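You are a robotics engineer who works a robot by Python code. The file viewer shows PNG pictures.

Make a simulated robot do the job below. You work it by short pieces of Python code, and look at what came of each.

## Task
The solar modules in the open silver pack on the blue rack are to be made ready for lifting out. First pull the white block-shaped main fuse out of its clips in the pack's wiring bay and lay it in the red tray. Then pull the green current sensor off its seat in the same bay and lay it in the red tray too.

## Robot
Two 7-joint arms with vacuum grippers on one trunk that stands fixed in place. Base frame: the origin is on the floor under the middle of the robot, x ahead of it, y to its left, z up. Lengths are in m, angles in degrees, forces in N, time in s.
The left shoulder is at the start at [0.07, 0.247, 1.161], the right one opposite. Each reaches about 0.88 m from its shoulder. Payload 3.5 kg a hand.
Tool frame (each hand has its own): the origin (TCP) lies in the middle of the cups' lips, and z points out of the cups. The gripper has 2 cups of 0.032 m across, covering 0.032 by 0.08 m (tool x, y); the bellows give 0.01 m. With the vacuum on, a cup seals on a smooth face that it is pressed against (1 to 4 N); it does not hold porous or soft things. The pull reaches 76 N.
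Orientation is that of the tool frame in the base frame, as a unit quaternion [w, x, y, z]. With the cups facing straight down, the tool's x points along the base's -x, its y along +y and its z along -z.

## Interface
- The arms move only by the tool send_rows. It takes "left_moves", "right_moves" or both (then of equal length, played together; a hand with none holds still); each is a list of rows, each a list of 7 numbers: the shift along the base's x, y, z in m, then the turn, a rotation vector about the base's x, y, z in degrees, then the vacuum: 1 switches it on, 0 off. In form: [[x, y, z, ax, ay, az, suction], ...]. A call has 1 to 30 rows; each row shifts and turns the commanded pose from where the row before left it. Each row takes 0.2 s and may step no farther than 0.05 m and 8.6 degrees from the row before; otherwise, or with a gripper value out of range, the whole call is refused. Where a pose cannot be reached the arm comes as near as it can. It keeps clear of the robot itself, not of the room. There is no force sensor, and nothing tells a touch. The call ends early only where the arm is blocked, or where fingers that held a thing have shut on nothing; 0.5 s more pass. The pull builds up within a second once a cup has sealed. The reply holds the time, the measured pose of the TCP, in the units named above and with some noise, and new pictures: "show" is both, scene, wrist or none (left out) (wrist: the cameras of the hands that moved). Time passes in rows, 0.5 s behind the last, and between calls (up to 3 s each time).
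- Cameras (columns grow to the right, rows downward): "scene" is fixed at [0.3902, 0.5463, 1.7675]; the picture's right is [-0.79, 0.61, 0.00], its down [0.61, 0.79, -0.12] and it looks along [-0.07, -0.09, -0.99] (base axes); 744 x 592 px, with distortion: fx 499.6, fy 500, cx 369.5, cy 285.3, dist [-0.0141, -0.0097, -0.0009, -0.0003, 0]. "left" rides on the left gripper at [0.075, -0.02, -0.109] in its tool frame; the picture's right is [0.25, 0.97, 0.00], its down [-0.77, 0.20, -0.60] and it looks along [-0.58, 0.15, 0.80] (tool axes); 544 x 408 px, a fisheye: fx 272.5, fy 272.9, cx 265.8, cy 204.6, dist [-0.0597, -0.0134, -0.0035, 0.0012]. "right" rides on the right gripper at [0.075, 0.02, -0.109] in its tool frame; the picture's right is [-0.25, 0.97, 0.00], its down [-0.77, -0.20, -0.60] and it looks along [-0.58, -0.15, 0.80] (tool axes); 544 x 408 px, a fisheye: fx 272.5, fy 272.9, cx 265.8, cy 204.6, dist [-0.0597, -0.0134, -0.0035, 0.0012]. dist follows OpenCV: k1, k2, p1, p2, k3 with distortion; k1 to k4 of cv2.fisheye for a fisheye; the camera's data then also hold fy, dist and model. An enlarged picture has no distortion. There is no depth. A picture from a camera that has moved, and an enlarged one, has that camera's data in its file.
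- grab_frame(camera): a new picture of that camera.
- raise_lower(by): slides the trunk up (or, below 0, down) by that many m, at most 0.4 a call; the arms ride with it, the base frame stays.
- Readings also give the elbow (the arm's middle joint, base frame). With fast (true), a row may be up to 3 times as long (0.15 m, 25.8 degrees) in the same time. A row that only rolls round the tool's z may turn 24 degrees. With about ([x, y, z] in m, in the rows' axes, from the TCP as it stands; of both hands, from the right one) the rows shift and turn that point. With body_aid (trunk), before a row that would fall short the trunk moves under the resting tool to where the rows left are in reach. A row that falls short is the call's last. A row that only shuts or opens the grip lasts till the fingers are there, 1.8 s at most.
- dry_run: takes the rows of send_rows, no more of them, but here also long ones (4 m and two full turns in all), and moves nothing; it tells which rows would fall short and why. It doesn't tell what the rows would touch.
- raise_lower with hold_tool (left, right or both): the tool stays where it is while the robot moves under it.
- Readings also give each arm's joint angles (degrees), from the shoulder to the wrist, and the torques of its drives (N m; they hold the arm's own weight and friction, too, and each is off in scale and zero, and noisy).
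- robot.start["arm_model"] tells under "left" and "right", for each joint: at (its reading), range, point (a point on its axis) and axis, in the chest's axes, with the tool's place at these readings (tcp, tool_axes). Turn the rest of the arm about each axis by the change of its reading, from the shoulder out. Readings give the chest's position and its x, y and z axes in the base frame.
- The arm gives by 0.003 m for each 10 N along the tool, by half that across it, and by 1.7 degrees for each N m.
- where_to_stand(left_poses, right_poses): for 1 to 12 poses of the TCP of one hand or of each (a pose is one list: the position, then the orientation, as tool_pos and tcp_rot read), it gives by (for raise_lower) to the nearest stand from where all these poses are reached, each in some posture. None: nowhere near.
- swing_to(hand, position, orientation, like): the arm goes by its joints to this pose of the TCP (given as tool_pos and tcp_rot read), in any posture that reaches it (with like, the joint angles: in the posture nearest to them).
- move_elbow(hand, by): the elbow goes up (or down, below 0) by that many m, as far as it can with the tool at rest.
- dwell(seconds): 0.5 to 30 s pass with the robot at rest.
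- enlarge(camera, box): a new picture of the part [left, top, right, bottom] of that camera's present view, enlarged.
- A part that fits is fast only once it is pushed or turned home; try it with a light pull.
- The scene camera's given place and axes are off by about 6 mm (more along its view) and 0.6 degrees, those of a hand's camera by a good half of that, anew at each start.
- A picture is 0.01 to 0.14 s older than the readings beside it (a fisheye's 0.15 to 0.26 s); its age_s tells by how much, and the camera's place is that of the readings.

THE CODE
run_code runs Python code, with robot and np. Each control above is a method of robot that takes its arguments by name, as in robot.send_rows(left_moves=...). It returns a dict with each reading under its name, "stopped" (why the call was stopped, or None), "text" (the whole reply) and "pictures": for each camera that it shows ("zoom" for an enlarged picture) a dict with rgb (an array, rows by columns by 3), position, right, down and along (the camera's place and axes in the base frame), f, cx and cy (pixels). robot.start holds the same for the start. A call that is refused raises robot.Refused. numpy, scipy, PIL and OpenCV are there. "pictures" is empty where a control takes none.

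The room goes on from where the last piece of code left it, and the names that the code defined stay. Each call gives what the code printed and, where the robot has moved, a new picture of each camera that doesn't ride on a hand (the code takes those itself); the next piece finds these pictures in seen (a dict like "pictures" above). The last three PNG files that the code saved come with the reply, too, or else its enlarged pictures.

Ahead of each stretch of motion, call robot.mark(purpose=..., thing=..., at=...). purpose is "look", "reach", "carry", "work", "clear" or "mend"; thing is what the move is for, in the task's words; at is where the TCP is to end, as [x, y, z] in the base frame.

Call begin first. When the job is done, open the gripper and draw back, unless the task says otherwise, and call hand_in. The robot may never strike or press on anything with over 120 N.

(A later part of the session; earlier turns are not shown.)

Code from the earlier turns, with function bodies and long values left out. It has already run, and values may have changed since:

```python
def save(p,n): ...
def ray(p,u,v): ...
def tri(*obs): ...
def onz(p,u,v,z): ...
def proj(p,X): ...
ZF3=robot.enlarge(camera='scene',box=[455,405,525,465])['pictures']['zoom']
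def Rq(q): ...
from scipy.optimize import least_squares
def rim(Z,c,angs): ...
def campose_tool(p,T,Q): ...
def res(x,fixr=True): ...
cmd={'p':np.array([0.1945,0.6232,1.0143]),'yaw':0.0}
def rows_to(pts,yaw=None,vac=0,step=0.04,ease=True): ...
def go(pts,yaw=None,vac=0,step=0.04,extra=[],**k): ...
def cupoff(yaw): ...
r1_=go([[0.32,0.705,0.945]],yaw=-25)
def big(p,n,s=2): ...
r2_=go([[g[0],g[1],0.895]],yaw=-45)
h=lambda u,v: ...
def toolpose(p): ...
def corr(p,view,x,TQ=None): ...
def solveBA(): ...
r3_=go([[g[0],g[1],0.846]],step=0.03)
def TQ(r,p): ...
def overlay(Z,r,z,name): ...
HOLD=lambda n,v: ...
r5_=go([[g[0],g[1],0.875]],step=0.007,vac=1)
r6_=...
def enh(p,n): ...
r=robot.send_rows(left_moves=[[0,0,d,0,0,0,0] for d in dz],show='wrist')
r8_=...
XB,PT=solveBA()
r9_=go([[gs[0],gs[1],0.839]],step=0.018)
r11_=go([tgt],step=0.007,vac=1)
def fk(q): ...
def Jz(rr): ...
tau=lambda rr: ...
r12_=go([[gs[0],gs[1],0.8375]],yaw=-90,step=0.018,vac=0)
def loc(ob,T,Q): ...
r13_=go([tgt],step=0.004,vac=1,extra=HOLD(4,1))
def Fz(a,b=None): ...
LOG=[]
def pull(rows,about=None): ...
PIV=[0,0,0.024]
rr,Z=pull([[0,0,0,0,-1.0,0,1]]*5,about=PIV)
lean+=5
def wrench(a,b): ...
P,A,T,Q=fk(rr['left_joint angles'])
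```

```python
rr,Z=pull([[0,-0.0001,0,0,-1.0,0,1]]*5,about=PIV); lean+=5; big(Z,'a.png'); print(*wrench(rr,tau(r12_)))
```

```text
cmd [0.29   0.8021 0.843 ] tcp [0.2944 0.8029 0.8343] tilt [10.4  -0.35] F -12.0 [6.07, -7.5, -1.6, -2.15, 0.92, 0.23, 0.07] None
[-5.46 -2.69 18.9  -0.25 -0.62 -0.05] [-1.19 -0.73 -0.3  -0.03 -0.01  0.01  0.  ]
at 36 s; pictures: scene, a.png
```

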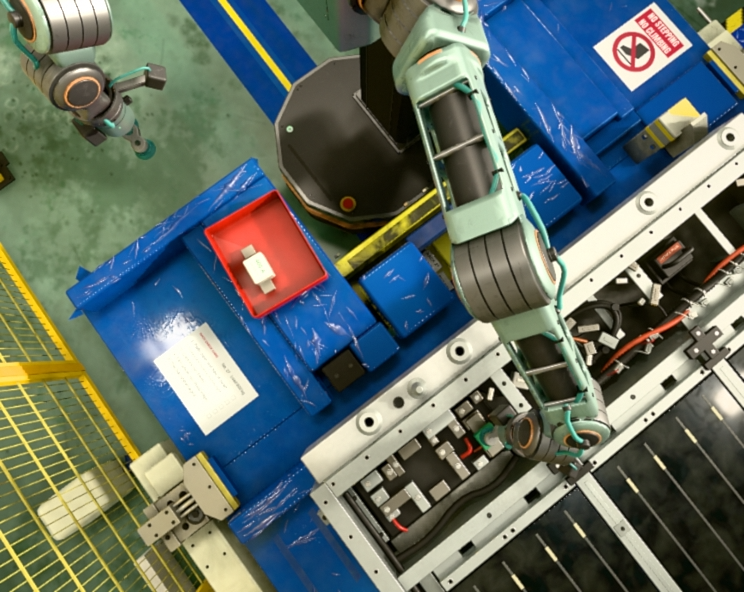

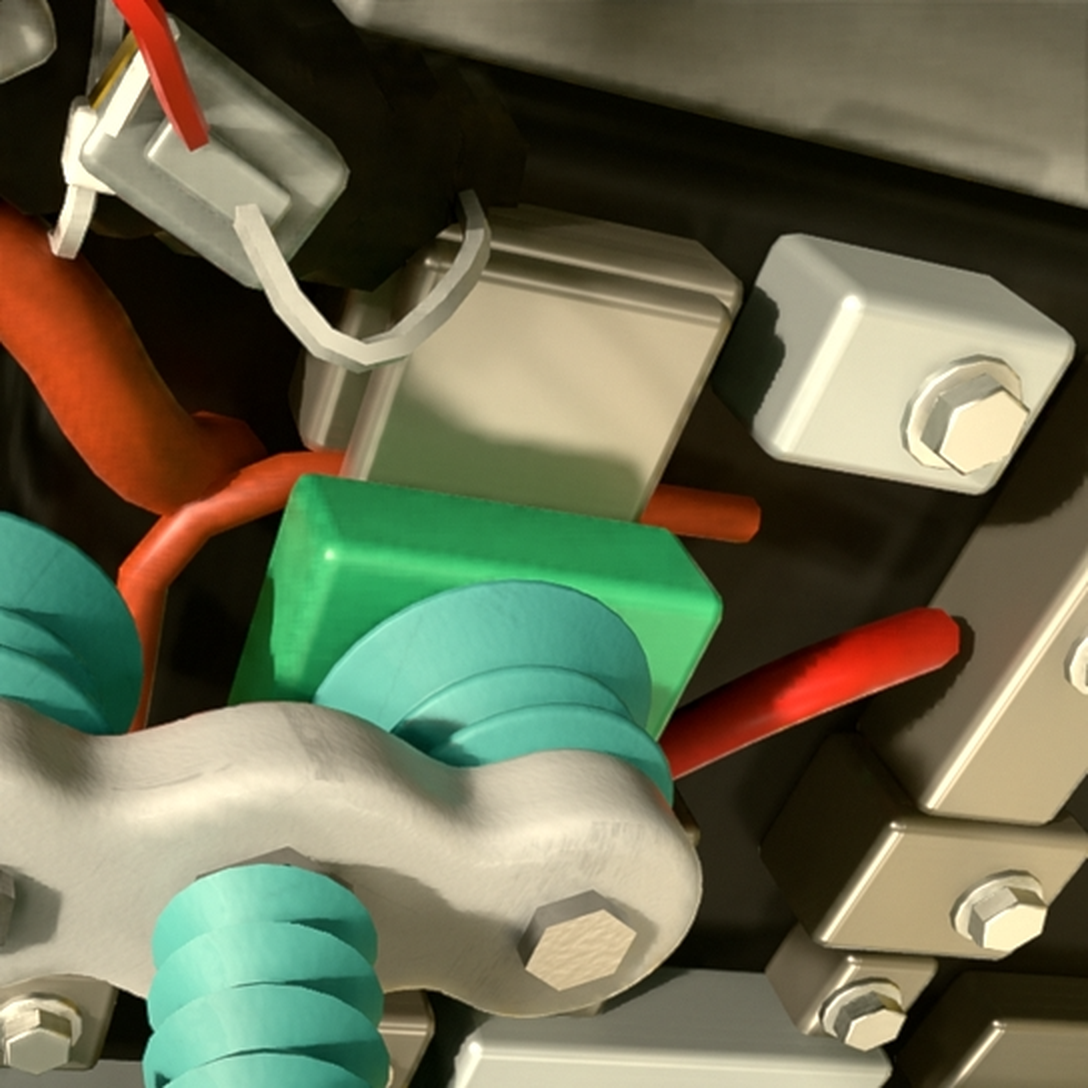

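```python
rr,Z=pull([[-0.0001,0,0.0005,0,-0.6,0,1]]*5,about=PIV); lean+=3; big(Z,'a.png'); print(*wrench(rr,tau(r12_)))
```

```text
cmd [0.2895 0.8021 0.8455] tcp [0.2947 0.8042 0.834 ] tilt [12.72 -0.29] F -5.4 [7.8, -9.63, -1.86, -2.91, 0.08, 0.28, 0.05] None
[-4.34  0.56 10.01 -0.33 -0.34 -0.13] [-1.58 -0.94 -0.48  0.14 -0.01  0.01  0.01]
at 38 s; pictures: scene, a.png
```

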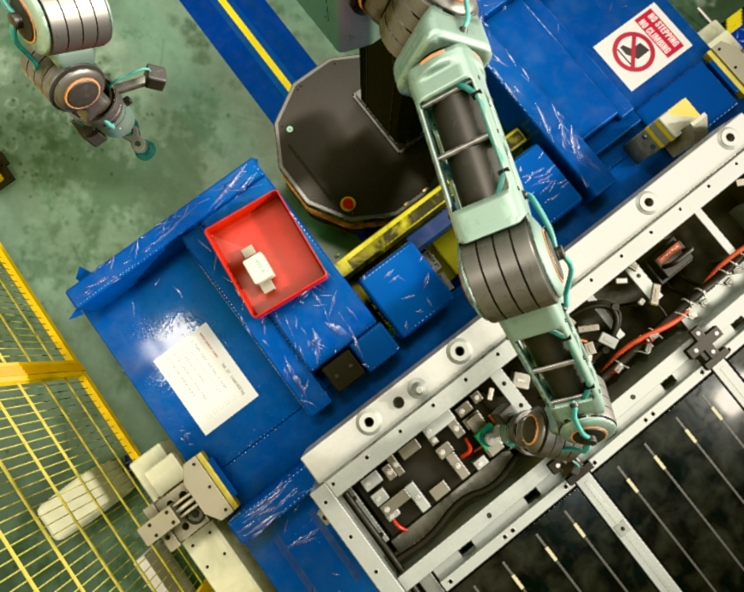

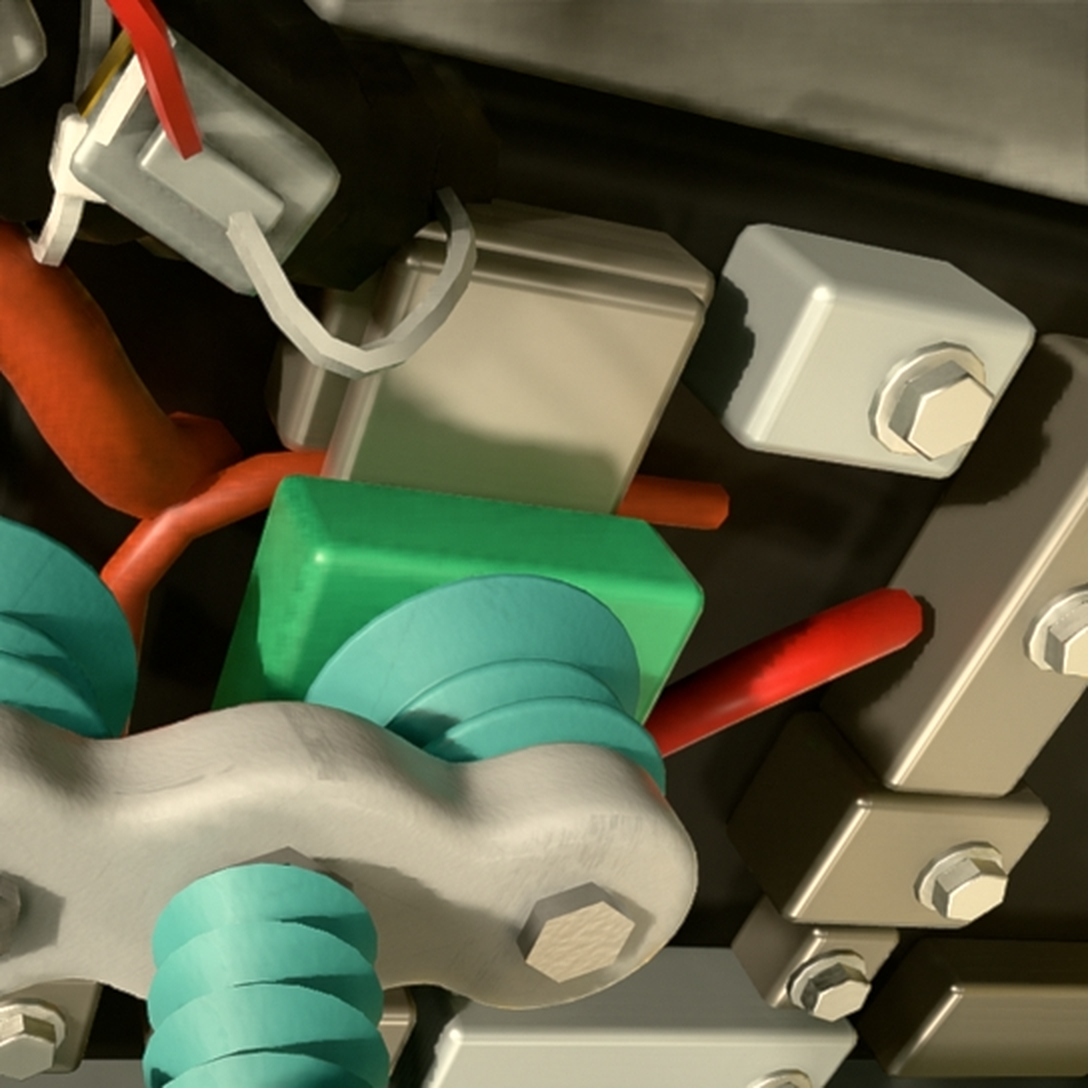

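```python
FREE=[robot.start,r1_,r2_,r3_,r,r8_,r9_,r11_,r12_]
def greg(a):
    P,A,T,Q=fk(a['left_joint angles']); cols=[]
    for X,n in ((P[3],3),(P[4],4),(P[5],5),(T,7)):
        c=np.cross(A,X-P)[:,2]; c[n:]=0; cols.append(c)
    return np.c_[np.array(cols).T,np.eye(7)]
W=1/np.array([0.4,0.4,0.3,0.3,0.04,0.04,0.03])
def gres(x): return np.concatenate([((greg(a)[:,:4]@x[:4])*(1+x[11:18])+x[4:11]-tau(a))*W for a in FREE]+[x[11:18]/0.05])
G=least_squares(gres,np.r_[np.ones(4),np.zeros(14)]); print(G.x.round(2),np.std(G.fun))
grav=lambda a:(greg(a)[:,:4]@G.x[:4])*(1+G.x[11:18])+G.x[4:11]
for a in [r5_,r6_,r13_]+[l[0] for l in LOG]: print(*wrench(a,grav(a)))
```

```text
[ 3.179e+01  4.830e+00 -9.740e+00  3.017e+01  4.400e-01  8.700e-01
  2.600e-01  3.600e-01 -4.000e-02  2.200e-01  2.000e-02 -2.000e-02
  3.000e-02  1.000e-02 -1.000e-02  0.000e+00 -0.000e+00  0.000e+00] 1.0150350672408017
[-1.450e+00 -1.090e+00  3.332e+01 -1.400e-01  9.000e-02 -1.000e-02] [ 0.17 -0.13 -0.04  0.24  0.    0.   -0.  ]
[-1.000e-02 -5.700e-01  3.046e+01 -3.500e-01  2.200e-01  4.000e-02] [ 0.11  0.19  0.36  0.1   0.01  0.   -0.  ]
[-8.800e-01 -1.800e-01  4.371e+01  7.000e-02  9.000e-02  1.000e-02] [-0.14  0.06 -0.04 -0.1  -0.    0.    0.  ]
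[ 1.58  2.58 32.31 -0.27 -0.08 -0.1 ] [ 0.21 -0.29 -0.06  0.37  0.01  0.    0.  ]
[ 1.83 -1.39 15.44 -0.18 -0.06 -0.03] [-0.06 -0.2  -0.09  0.15  0.    0.    0.  ]
[ 1.94 -2.69 13.2   0.1  -0.13 -0.03] [-0.29 -0.01 -0.04 -0.17 -0.   -0.    0.  ]
[ 2.07 -3.12 15.72 -0.04 -0.29 -0.05] [ 0.05 -0.15  0.05  0.08  0.   -0.    0.  ]
[-1.92 -3.61 17.88 -0.06 -0.98  0.03] [ 0.14 -0.28  0.21  0.02  0.01 -0.01 -0.  ]
[-0.09 -0.83  9.05 -0.05 -0.8  -0.02] [ 0.24 -0.28  0.15  0.12  0.01 -0.01 -0.  ]
at 38 s; pictures: none, as the robot has not moved
```

```python
rr,Z=pull([[0,0,0.0004,0,-0.3,0,1]]*4,about=PIV); lean+=1.2; big(Z,'a.png'); print(*wrench(rr,grav(rr)))
```

```text
cmd [0.2895 0.8021 0.8471] tcp [0.2957 0.8041 0.8335] tilt [13.88 -0.35] F -1.2 [7.97, -10.95, -1.68, -4.63, 0.12, 0.53, 0.04] None
[-1.61 -3.08  6.92  0.15 -1.14  0.1 ] [-0.19 -0.16  0.25 -0.33  0.01 -0.01 -0.  ]
at 39 s; pictures: scene, a.png
```

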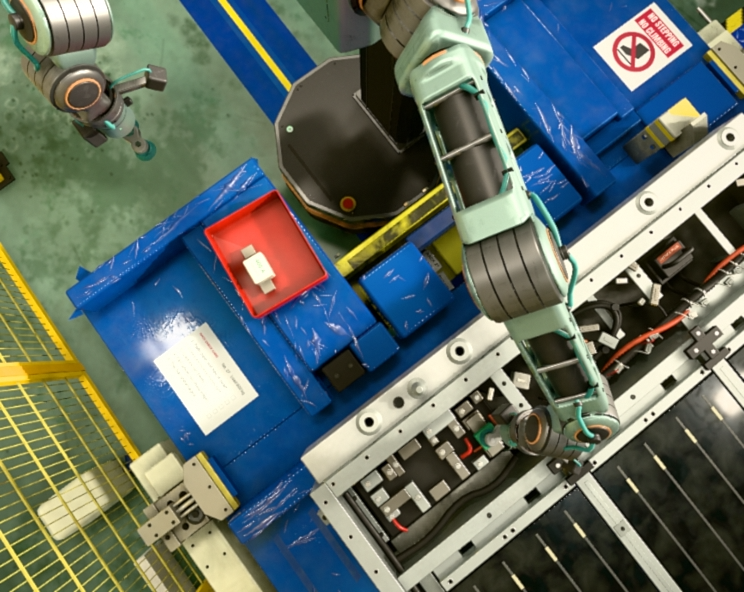

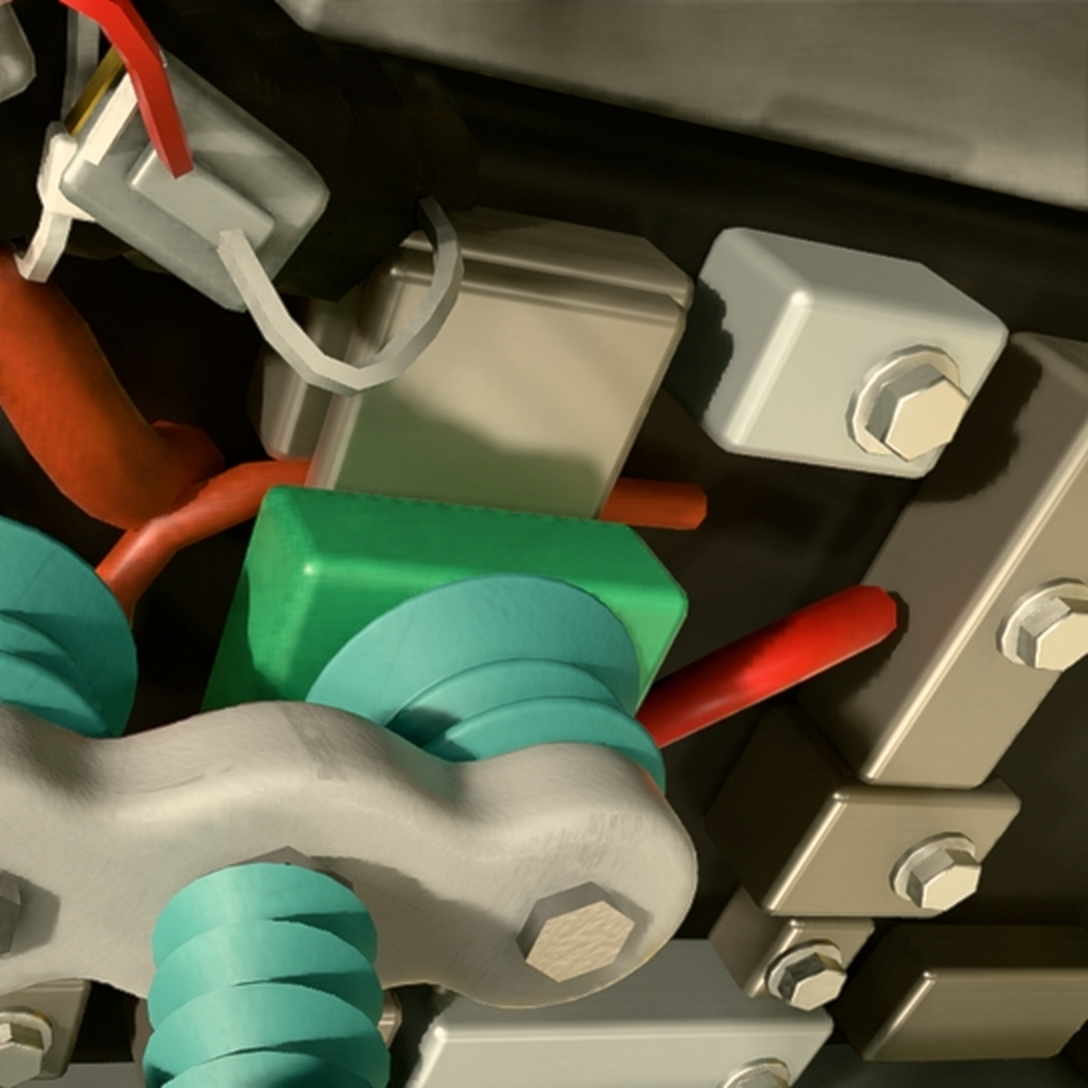

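```python
rr,Z=pull([[-0.0001,-0.0002,0.0003,0,0.2,0,1]]*5,about=PIV); lean-=1.0; big(Z,'a.png'); print(*wrench(rr,grav(rr)))
```

```text
cmd [0.289  0.8011 0.8486] tcp [0.2969 0.8007 0.8486] tilt [13.3  -0.06] F -34.3 [0.66, -0.84, -0.94, 3.97, 1.22, -1.31, 0.06] None
[ 1.180e+00  3.600e-01  3.705e+01  1.000e-01 -5.200e-01 -3.000e-02] [ 0.12 -0.11  0.13 -0.01  0.01 -0.01  0.  ]
at 40 s; pictures: scene, a.png
```

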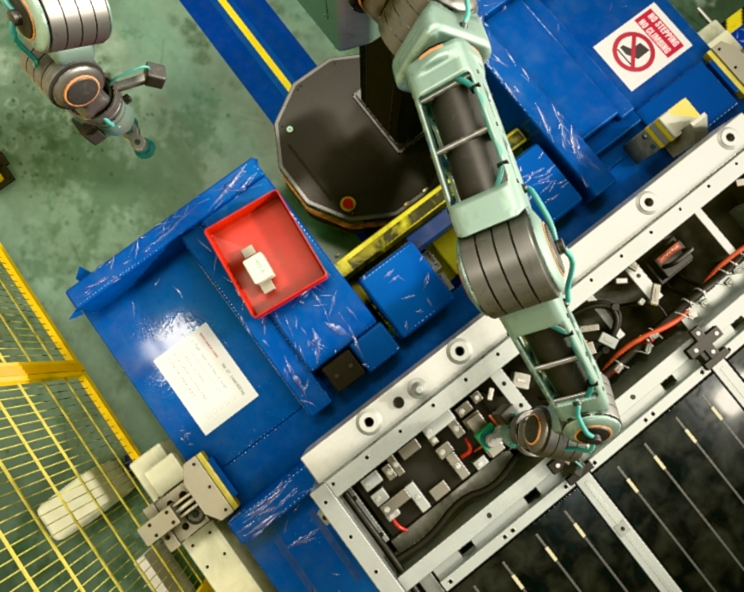

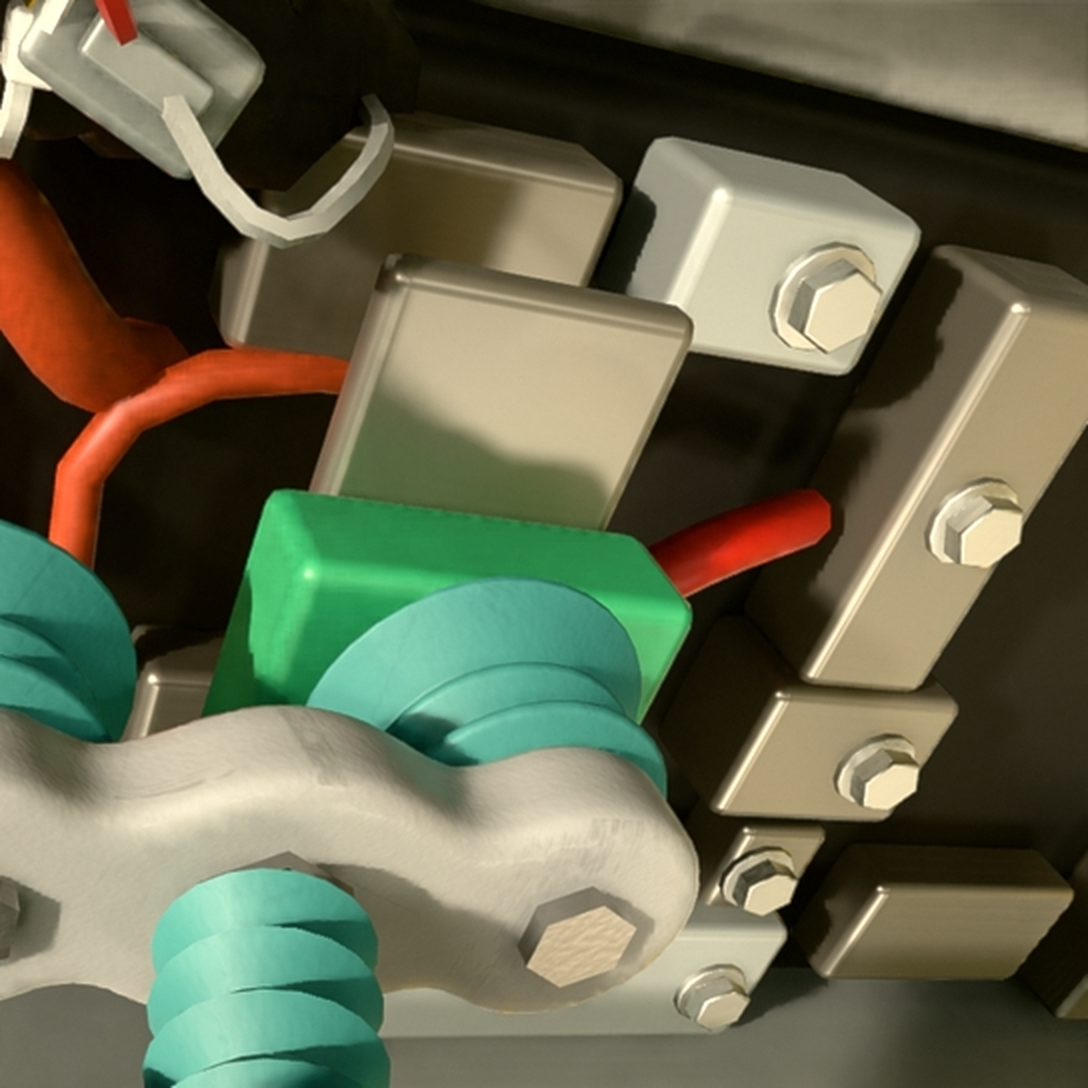

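```python
ZT2=robot.enlarge(camera='scene',box=[180,180,360,330])['pictures']['zoom']; big(ZT2,'a.png')
print(rr['text'])
```

```text
time_s: 40.3
left_tool_pos: [0.2963, 0.8011, 0.849]
left_tcp_rot: [0.082, 0.703, 0.702, 0.082]
left_joint angles: [123.2, 58.0, -58.0, 65.5, -46.9, -28.0, -131.7]
left_joint torques: [0.66, -0.84, -0.94, 3.97, 1.22, -1.31, 0.06]
left_elbow: [0.2175, 0.5651, 1.2409]
right_tool_pos: [0.482, 0.0665, 1.0221]
right_tcp_rot: [0.0, 0.0, 1.0, 0.0]
right_joint angles: [124.8, -7.0, 66.1, 87.3, 62.9, -35.7, 5.5]
right_joint torques: [20.03, 4.82, 6.48, -3.88, 0.03, -0.06, -0.08]
right_elbow: [0.3649, -0.1774, 1.3501]
left joints allow a turn about the tool's z of: [70.0, -350.0]
trunk travel left (down, up): [-0.657, 0.183]
chest position: [0.0005, 0.0009, 1.1614]
chest axes: [[1.0, 0.0, -0.0004], [0.0, 1.0, -0.0008], [0.0004, 0.0008, 1.0]]
at 40 s; pictures: a.png
```

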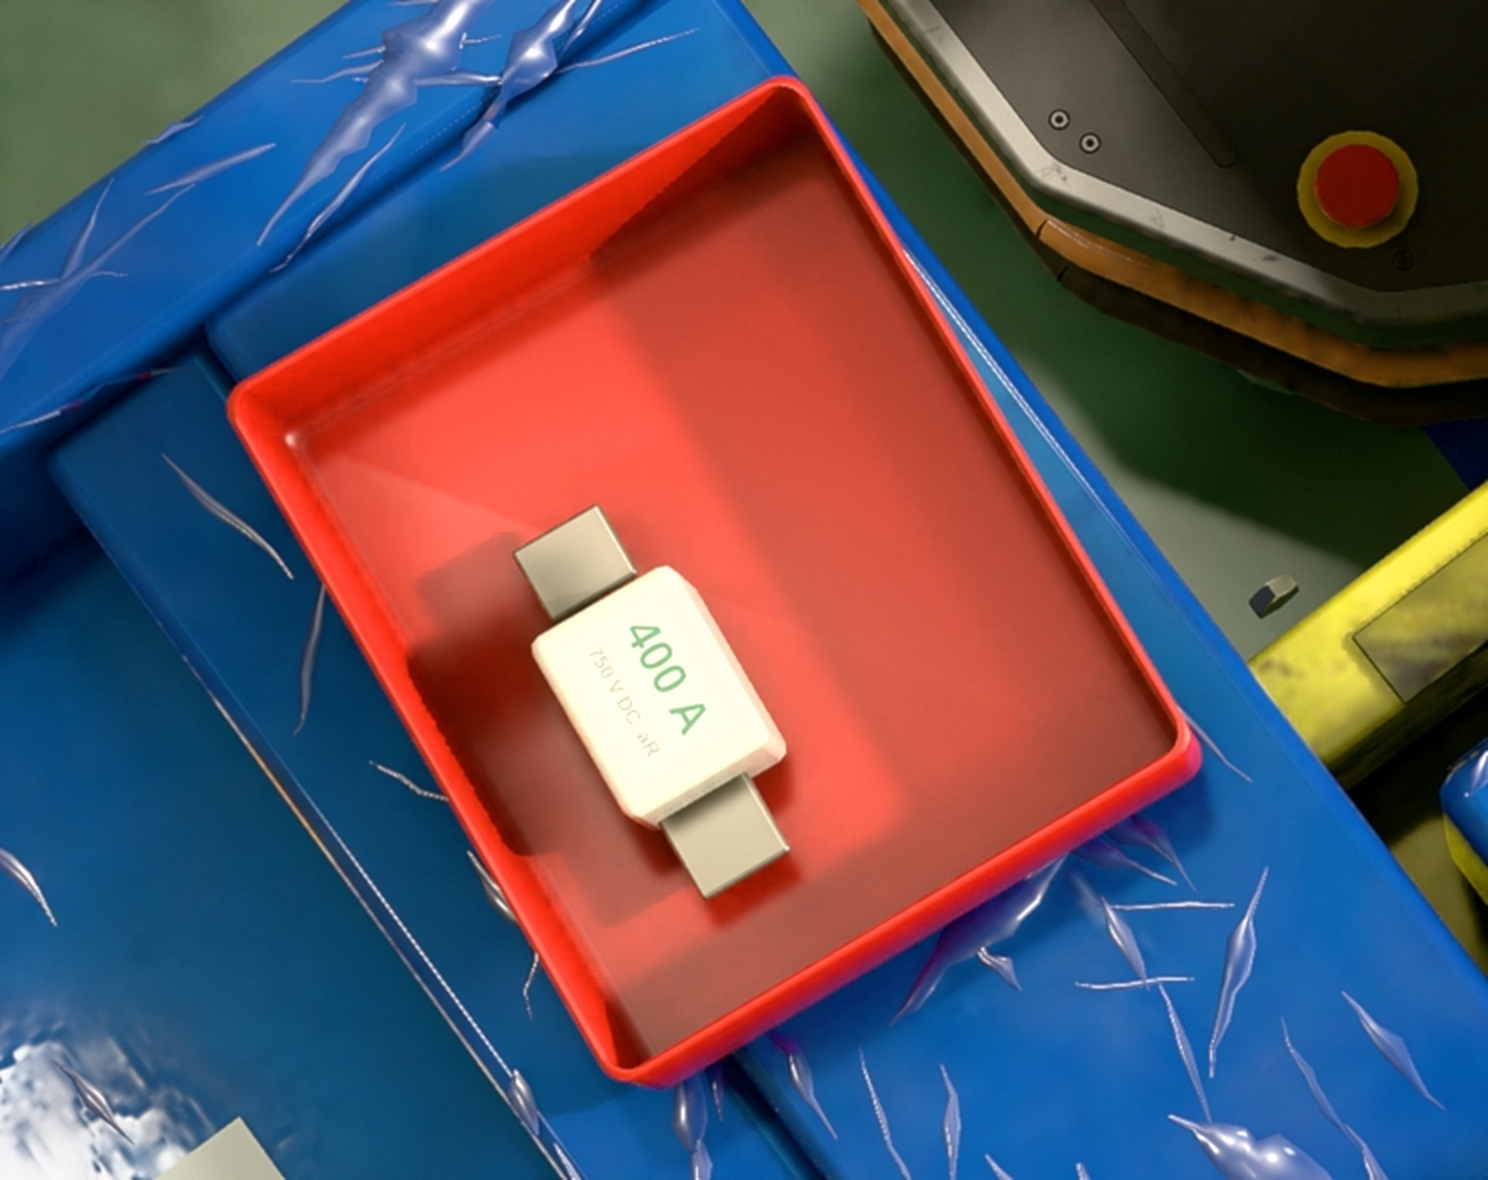

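```python
qt=corr(ZT2,'s',XB)
tray=np.array([onz(qt,*h(*uv),0.721)[:2] for uv in [(238,398),(797,80),(1182,745),(617,1075)]])
fb=np.array([onz(qt,*h(*uv),0.713)[:2] for uv in [(530,640),(668,563),(770,742),(632,818)]])
bl=np.array([onz(qt,*h(*uv),0.694)[:2] for uv in [(513,554),(598,505),(790,850),(706,898)]])
print(tray,fb,bl)
print([onz(corr(ZF3,'s',XB),*uv,0.815) for uv in [(134,170),(252,74),(510,414),(392,510)]])
def outline(P,n=12): P=np.array(P,float); return np.vstack([np.linspace(P[i],P[(i+1)%len(P)],n) for i in range(len(P))])
# outlines about the holding cup, at yaw -90
c0=np.array([0.3175,0.8040])
body=outline([[0.296,0.7855],[0.334,0.7855],[0.334,0.8195],[0.296,0.8195]])-c0
plate=outline([[0.3005,0.7545],[0.3305,0.7545],[0.3305,0.840],[0.3005,0.840]])-c0
idle=np.array([[-0.048+0.0165*np.cos(a),0.0165*np.sin(a)] for a in np.linspace(0,6.28,20)])
SH=np.vstack([body,plate,idle])
def sd(P,X):
    D=[];S=[]
    for i in range(4):
        a,b=P[i],P[(i+1)%4]; t=np.clip((X-a)@(b-a)/((b-a)@(b-a)),0,1); D.append(np.linalg.norm(X-a-t[...,None]*(b-a),axis=-1)); S.append((b-a)[0]*(X-a)[...,1]-(b-a)[1]*(X-a)[...,0])
    S=np.array(S); ins=(S>0).all(0)|(S<0).all(0); return np.where(ins,-1,1)*np.min(D,0)
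C=np.array([[x,y] for x in np.arange(0.38,0.47,0.002) for y in np.arange(0.17,0.35,0.003)])
for yw in range(30,-200,-10):
    a=np.radians(yw+90); X=C[:,None]+(SH@np.array([[np.cos(a),np.sin(a)],[-np.sin(a),np.cos(a)]]))[None]
    cl=np.minimum(np.minimum(sd(fb,X),sd(bl,X)),-sd(tray,X)).min(1); print(yw,C[cl.argmax()].round(3),cl.max().round(4))
```

```text
[[0.519  0.1336]
 [0.3457 0.1532]
 [0.3714 0.3652]
 [0.5441 0.3455]] [[0.4953 0.2336]
 [0.453  0.239 ]
 [0.4597 0.2957]
 [0.5016 0.29  ]] [[0.4869 0.2055]
 [0.4601 0.2085]
 [0.4742 0.3189]
 [0.5004 0.3158]]
[array([0.3306, 0.7612, 0.815 ]), array([0.3015, 0.7609, 0.815 ]), array([0.302 , 0.8396, 0.815 ]), array([0.3308, 0.8398, 0.815 ])]
30 [0.4   0.212] 0.0096
20 [0.412 0.311] 0.0088
10 [0.412 0.314] 0.0082
0 [0.414 0.326] 0.0094
-10 [0.416 0.332] 0.0101
-20 [0.402 0.224] 0.0084
-30 [0.402 0.218] 0.0083
-40 [0.412 0.215] 0.0124
-50 [0.42  0.212] 0.0155
-60 [0.424 0.209] 0.0143
-70 [0.426 0.212] 0.0133
-80 [0.43  0.209] 0.0126
-90 [0.428 0.209] 0.0109
-100 [0.426 0.212] 0.0083
-110 [0.438 0.308] 0.0082
-120 [0.436 0.308] 0.0097
-130 [0.432 0.305] 0.0102
-140 [0.414 0.203] 0.0103
-150 [0.412 0.197] 0.0108
-160 [0.416 0.191] 0.0114
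-170 [0.414 0.185] 0.0117
-180 [0.416 0.179] 0.0149
-190 [0.416 0.179] 0.0153
at 40 s; pictures: none, as the robot has not moved
```

```python
cmd['p']=np.array([0.2969,0.8007,0.8486]); cmd['yaw']=-90
ps=np.array([0.433,0.305,0.70])-cupoff(-127)/0.024*0.020; print(ps)
path=[[0.297,0.8007,0.93],[0.35,0.56,0.93],[ps[0],ps[1]+0.02,0.81],[ps[0],ps[1],0.755]]
rows=rows_to(path,-127,1,0.035); print(len(rows))
# rise straight out of the bay first, turn afterwards
n=len(rows); w=np.r_[np.zeros(4),np.sin(np.linspace(0.3,np.pi-0.3,n-5)),0]; w=w/w.sum()*-37
for x,a in zip(rows,w): x[5]=float(a)
d=robot.dry_run(left_moves=rows+[[0,0,-0.06,0,0,0,1]]); print(d['text'])
if 'every row is in reach' in d['text']:
    robot.mark(purpose='carry',thing='green current sensor',at=list(map(float,ps)))
    r14_=robot.send_rows(left_moves=rows); cmd['p']=np.array(path[-1]); cmd['yaw']=-127; print(r14_['text'],wrench(r14_,grav(r14_)))
    L14=robot.grab_frame(camera='left')['pictures']['left']; big(L14,'a.png')
    ZT3=robot.enlarge(camera='scene',box=[180,180,360,330])['pictures']['zoom']; save(ZT3,'b.png')
    ZR=robot.enlarge(camera='right',box=[320,0,480,120])['pictures']['zoom']; big(ZR,'c.png')
```

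```text
[0.41702729 0.3170363  0.7       ]
24
every row is in reach
time_s: 45.6
left_tool_pos: [0.4142, 0.3176, 0.7572]
left_tcp_rot: [0.107, 0.887, 0.446, 0.047]
left_joint angles: [106.4, -4.8, -31.0, 120.3, -42.2, 17.9, -140.0]
left_joint torques: [5.23, 1.04, 0.49, 1.34, 1.59, -1.01, -0.01]
left_elbow: [0.4155, 0.2343, 1.2391]
right_tool_pos: [0.4818, 0.0654, 1.0237]
right_tcp_rot: [0.0, 0.001, 1.0, 0.0]
right_joint angles: [124.8, -7.0, 66.1, 87.3, 62.9, -35.8, 5.5]
right_joint torques: [18.61, 5.02, 6.2, -3.16, -0.16, 0.09, 0.02]
right_elbow: [0.3669, -0.1753, 1.3541]
left joints allow a turn about the tool's z of: [30.0, -330.0]
trunk travel left (down, up): [-0.657, 0.183]
chest position: [0.0001, 0.0002, 1.1619]
chest axes: [[1.0, 0.0, -0.0002], [0.0, 1.0, -0.0001], [0.0002, 0.0001, 1.0]] (array([ 0.89, -0.25, 39.43, -0.22, -0.29,  0.04]), array([ 0.14, -0.11,  0.08, -0.06,  0.  , -0.  ,  0.  ]))
at 46 s; pictures: scene, a.png, b.png, c.png
```

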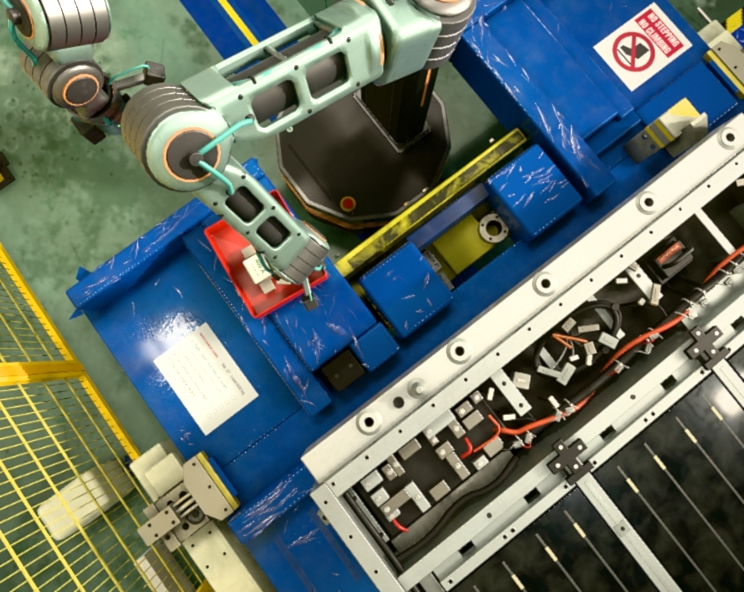

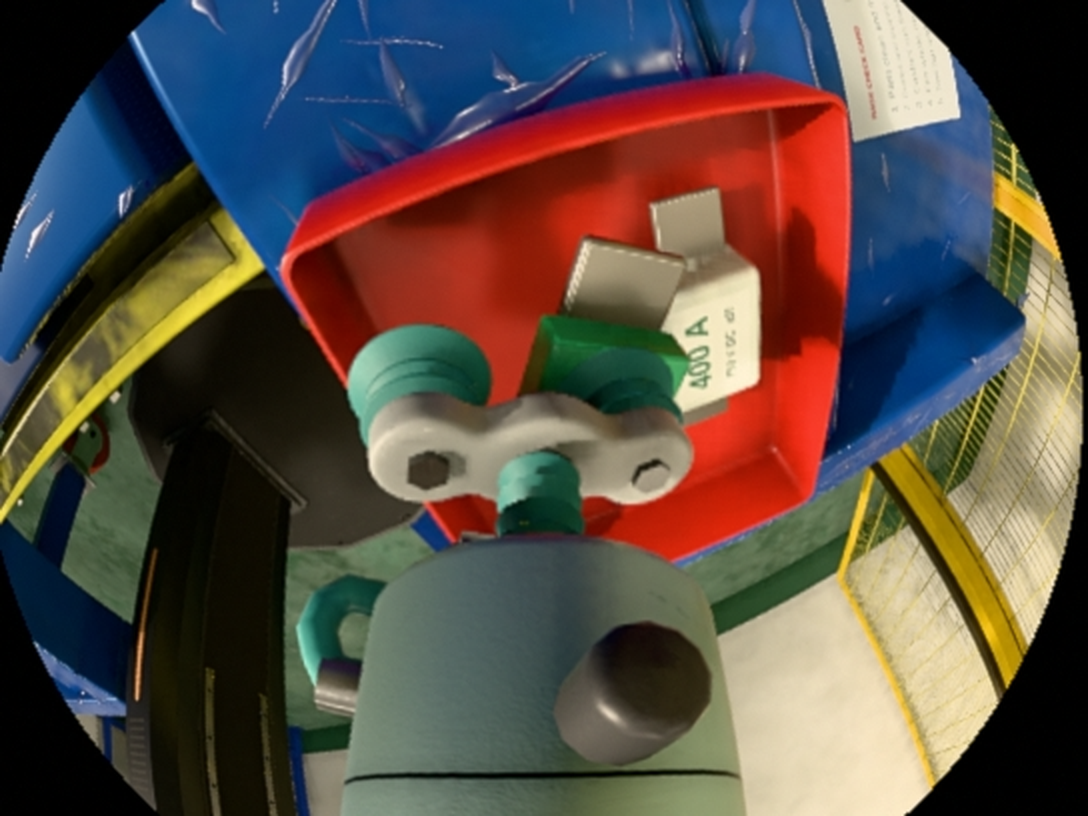

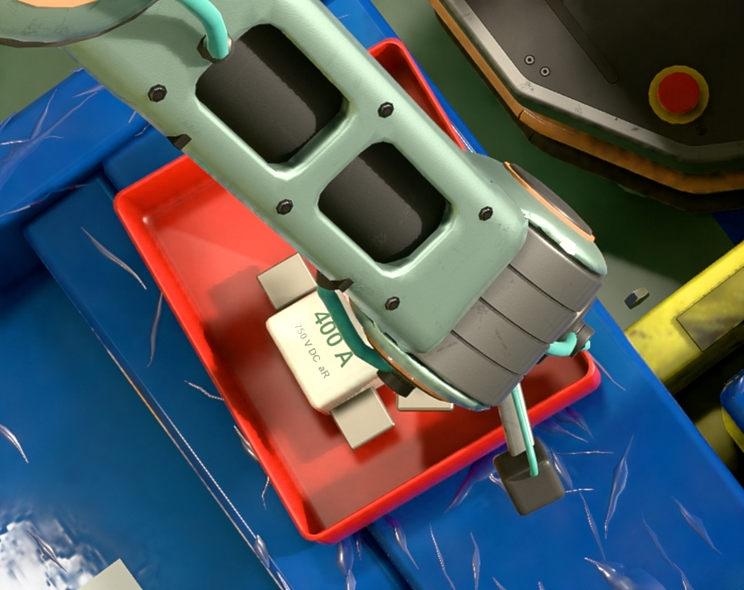

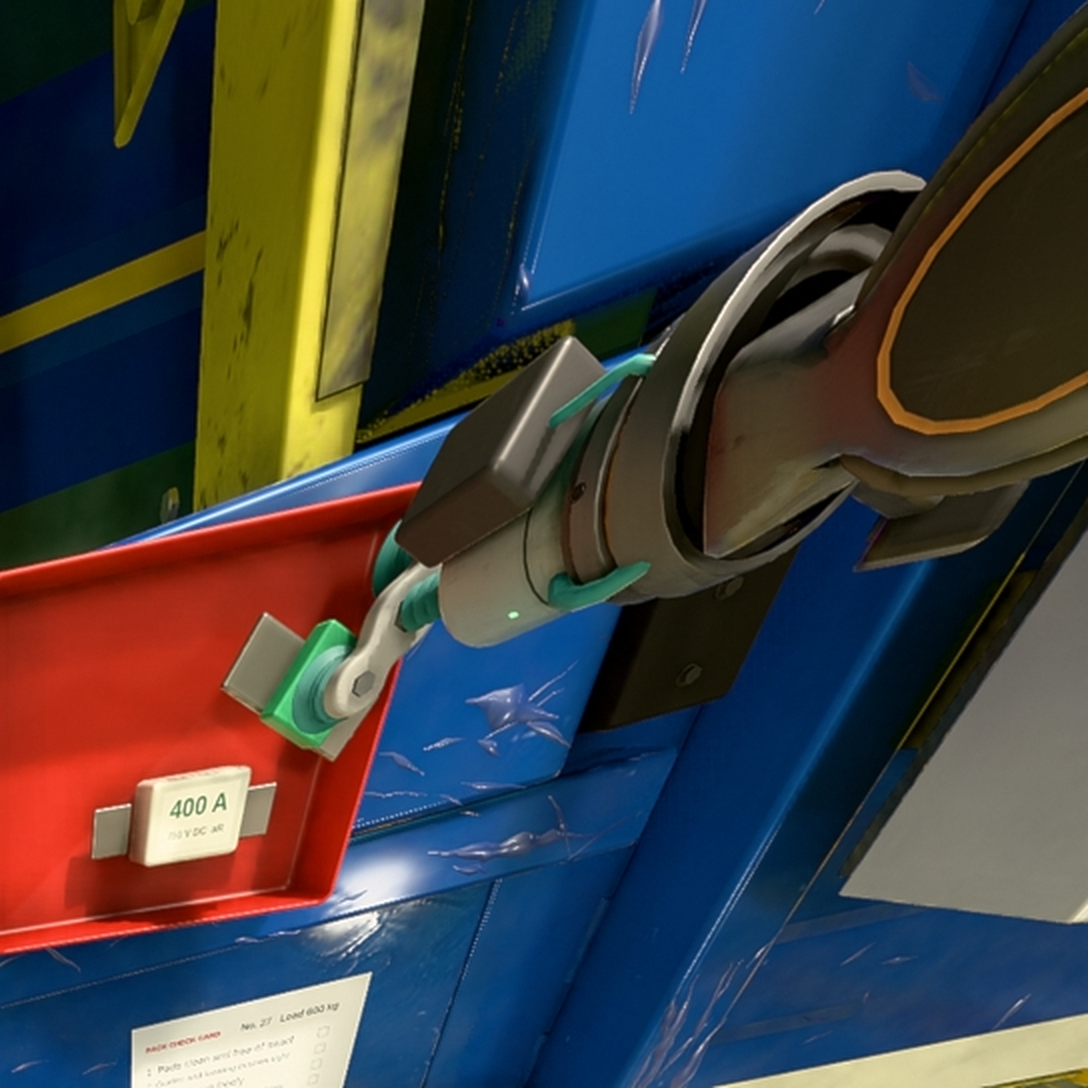

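```python
T14,Q14=TQ(r14_,L14); q14=corr(L14,0,XB,(T14,Q14)); print(T14)
zp=T14[2]-0.018
pl=np.array([onz(q14,*h(*uv),zp)[:2] for uv in [(585,238),(685,260)]]+[onz(q14,*h(688,360),T14[2]-0.001)[:2]]); print('sensor',pl)
blade=np.array([onz(q14,*h(*uv),0.694)[:2] for uv in [(650,204),(719,188)]]); print('blade',blade)
rimc=np.array([onz(q14,*h(*uv),0.721)[:2] for uv in [(283,265),(846,103)]]); print('rim',rimc)
dirv=cupoff(-127)[:2]/0.024; idle_c=T14[:2]-0.029*dirv; print('idle',idle_c,-sd(tray,idle_c[None])-0.0165, 'fuse gap',sd(bl,pl),sd(fb,pl))
```

```text
[0.41443071 0.31746103 0.75690993]
sensor [[0.4401 0.3415]
 [0.463  0.3243]
 [0.4519 0.3079]]
blade [[0.4717 0.32  ]
 [0.4986 0.3163]]
rim [[0.3686 0.3654]
 [0.5424 0.3466]]
idle [0.39127028 0.33491367] [0.00687069] fuse gap [0.04090929 0.01243382 0.02072675] [0.04981767 0.02878976 0.01448033]
at 46 s; pictures: none, as the robot has not moved
```

```python
dz=np.array([0.009,0.015,0.014,0.009,0.005,0.003,0.002])
robot.mark(purpose='carry',thing='green current sensor',at=[0.4165,0.317,0.70])
r15_=robot.send_rows(left_moves=[[float(0.002*d/dz.sum()),0,float(-d),0,0,0,1] for d in dz]); print(r15_['left_tool_pos'],r15_['left_tcp_rot'],r15_['stopped'],wrench(r15_,grav(r15_)))
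L15=robot.grab_frame(camera='left')['pictures']['left']; big(L15,'a.png'); print(TQ(r15_,L15)[0])
ZR=robot.enlarge(camera='right',box=[360,0,450,80])['pictures']['zoom']; big(ZR,'c.png')
```

```text
[0.4173, 0.3185, 0.7] [0.103, 0.889, 0.443, 0.051] None (array([ 1.440e+00, -1.260e+00,  4.185e+01,  2.000e-02, -3.800e-01,
        1.100e-01]), array([-0.  , -0.08, -0.14, -0.17, -0.  , -0.01, -0.  ]))
[0.41657027 0.31823856 0.69977323]
at 47 s; pictures: scene, a.png, c.png
```

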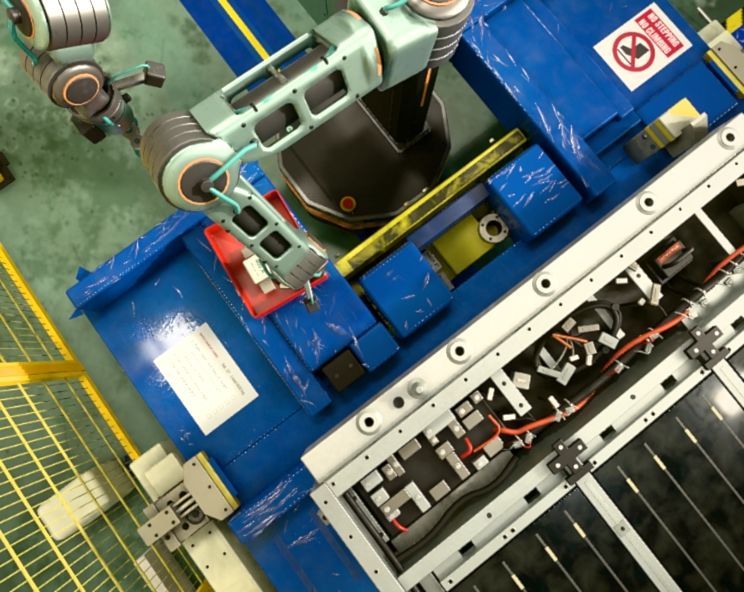

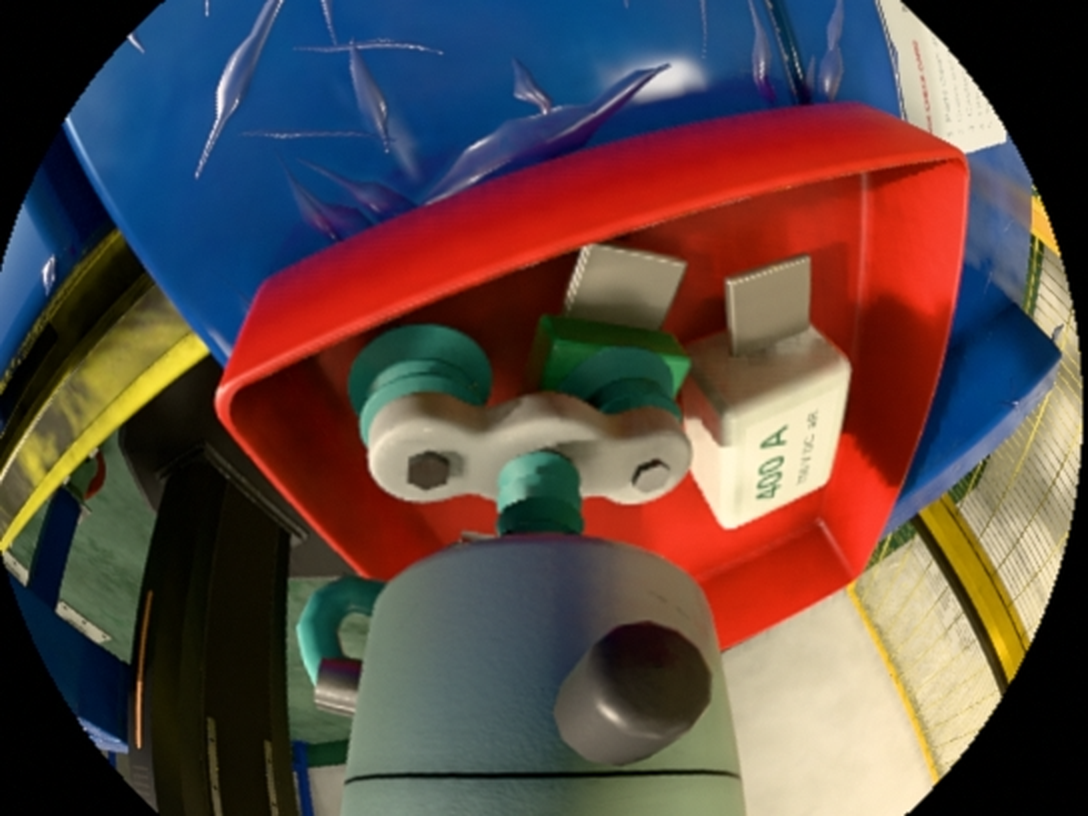

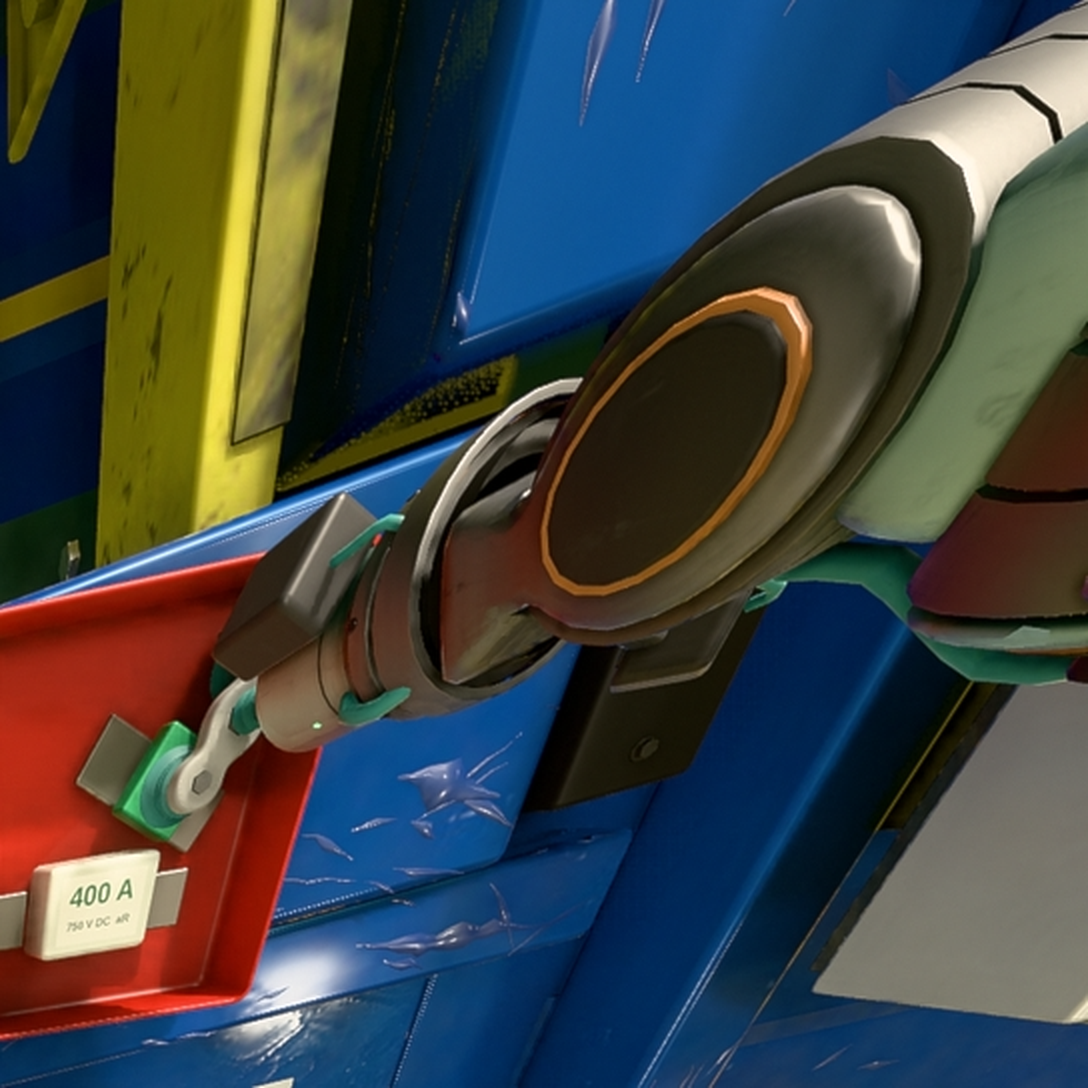

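```python
cmd['p']=np.array([0.4166,0.3182,0.6998])
robot.mark(purpose='clear',thing='green current sensor',at=[0.35,0.46,0.93])
rows=[[0,0,d,0,0,0,0] for d in (0,0,0,0.004,0.010,0.02)]
cmd['p'][2]+=0.034
rest=rows_to([[0.4166,0.3182,0.81],[0.35,0.46,0.93]],None,0,0.045)
for x in rest[1:]: x[3]=0.602*13.2/(len(rest)-1); x[4]=0.799*13.2/(len(rest)-1)
d=robot.dry_run(left_moves=rows+rest); print(d['text'])
if 'every row is in reach' in d['text']:
    r16_=robot.send_rows(left_moves=rows+rest); print(r16_['text'],wrench(r16_,grav(r16_)))
    save(robot.enlarge(camera='scene',box=[180,180,360,330])['pictures']['zoom'],'a.png')
    save(robot.enlarge(camera='scene',box=[340,380,540,560])['pictures']['zoom'],'b.png')
    big(robot.grab_frame(camera='right')['pictures']['right'],'c.png')
```

```text
every row is in reach
time_s: 50.8
left_tool_pos: [0.3497, 0.4581, 0.9292]
left_tcp_rot: [0.0, 0.895, 0.446, 0.001]
left_joint angles: [128.3, -1.8, -56.7, 128.6, -43.2, -12.9, -157.6]
left_joint torques: [15.86, -3.36, -4.33, -2.22, 0.03, 0.3, 0.05]
left_elbow: [0.3609, 0.2623, 1.3705]
right_tool_pos: [0.4816, 0.0655, 1.0236]
right_tcp_rot: [0.0, 0.001, 1.0, 0.0]
right_joint angles: [124.9, -7.0, 66.1, 87.3, 63.0, -35.9, 5.5]
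right_joint torques: [19.73, 4.75, 6.8, -3.36, -0.07, 0.05, 0.01]
right_elbow: [0.3632, -0.1734, 1.3527]
left joints allow a turn about the tool's z of: [10.0, -330.0]
trunk travel left (down, up): [-0.657, 0.183]
chest position: [-0.0014, 0.0, 1.1616]
chest axes: [[1.0, 0.0, 0.0], [0.0, 1.0, -0.0002], [0.0, 0.0002, 1.0]] (array([-1.67,  0.52,  1.57, -0.26, -0.32, -0.01]), array([-0.09, -0.31,  0.04, -0.03,  0.  , -0.  ,  0.  ]))
at 51 s; pictures: scene, a.png, b.png, c.png
```

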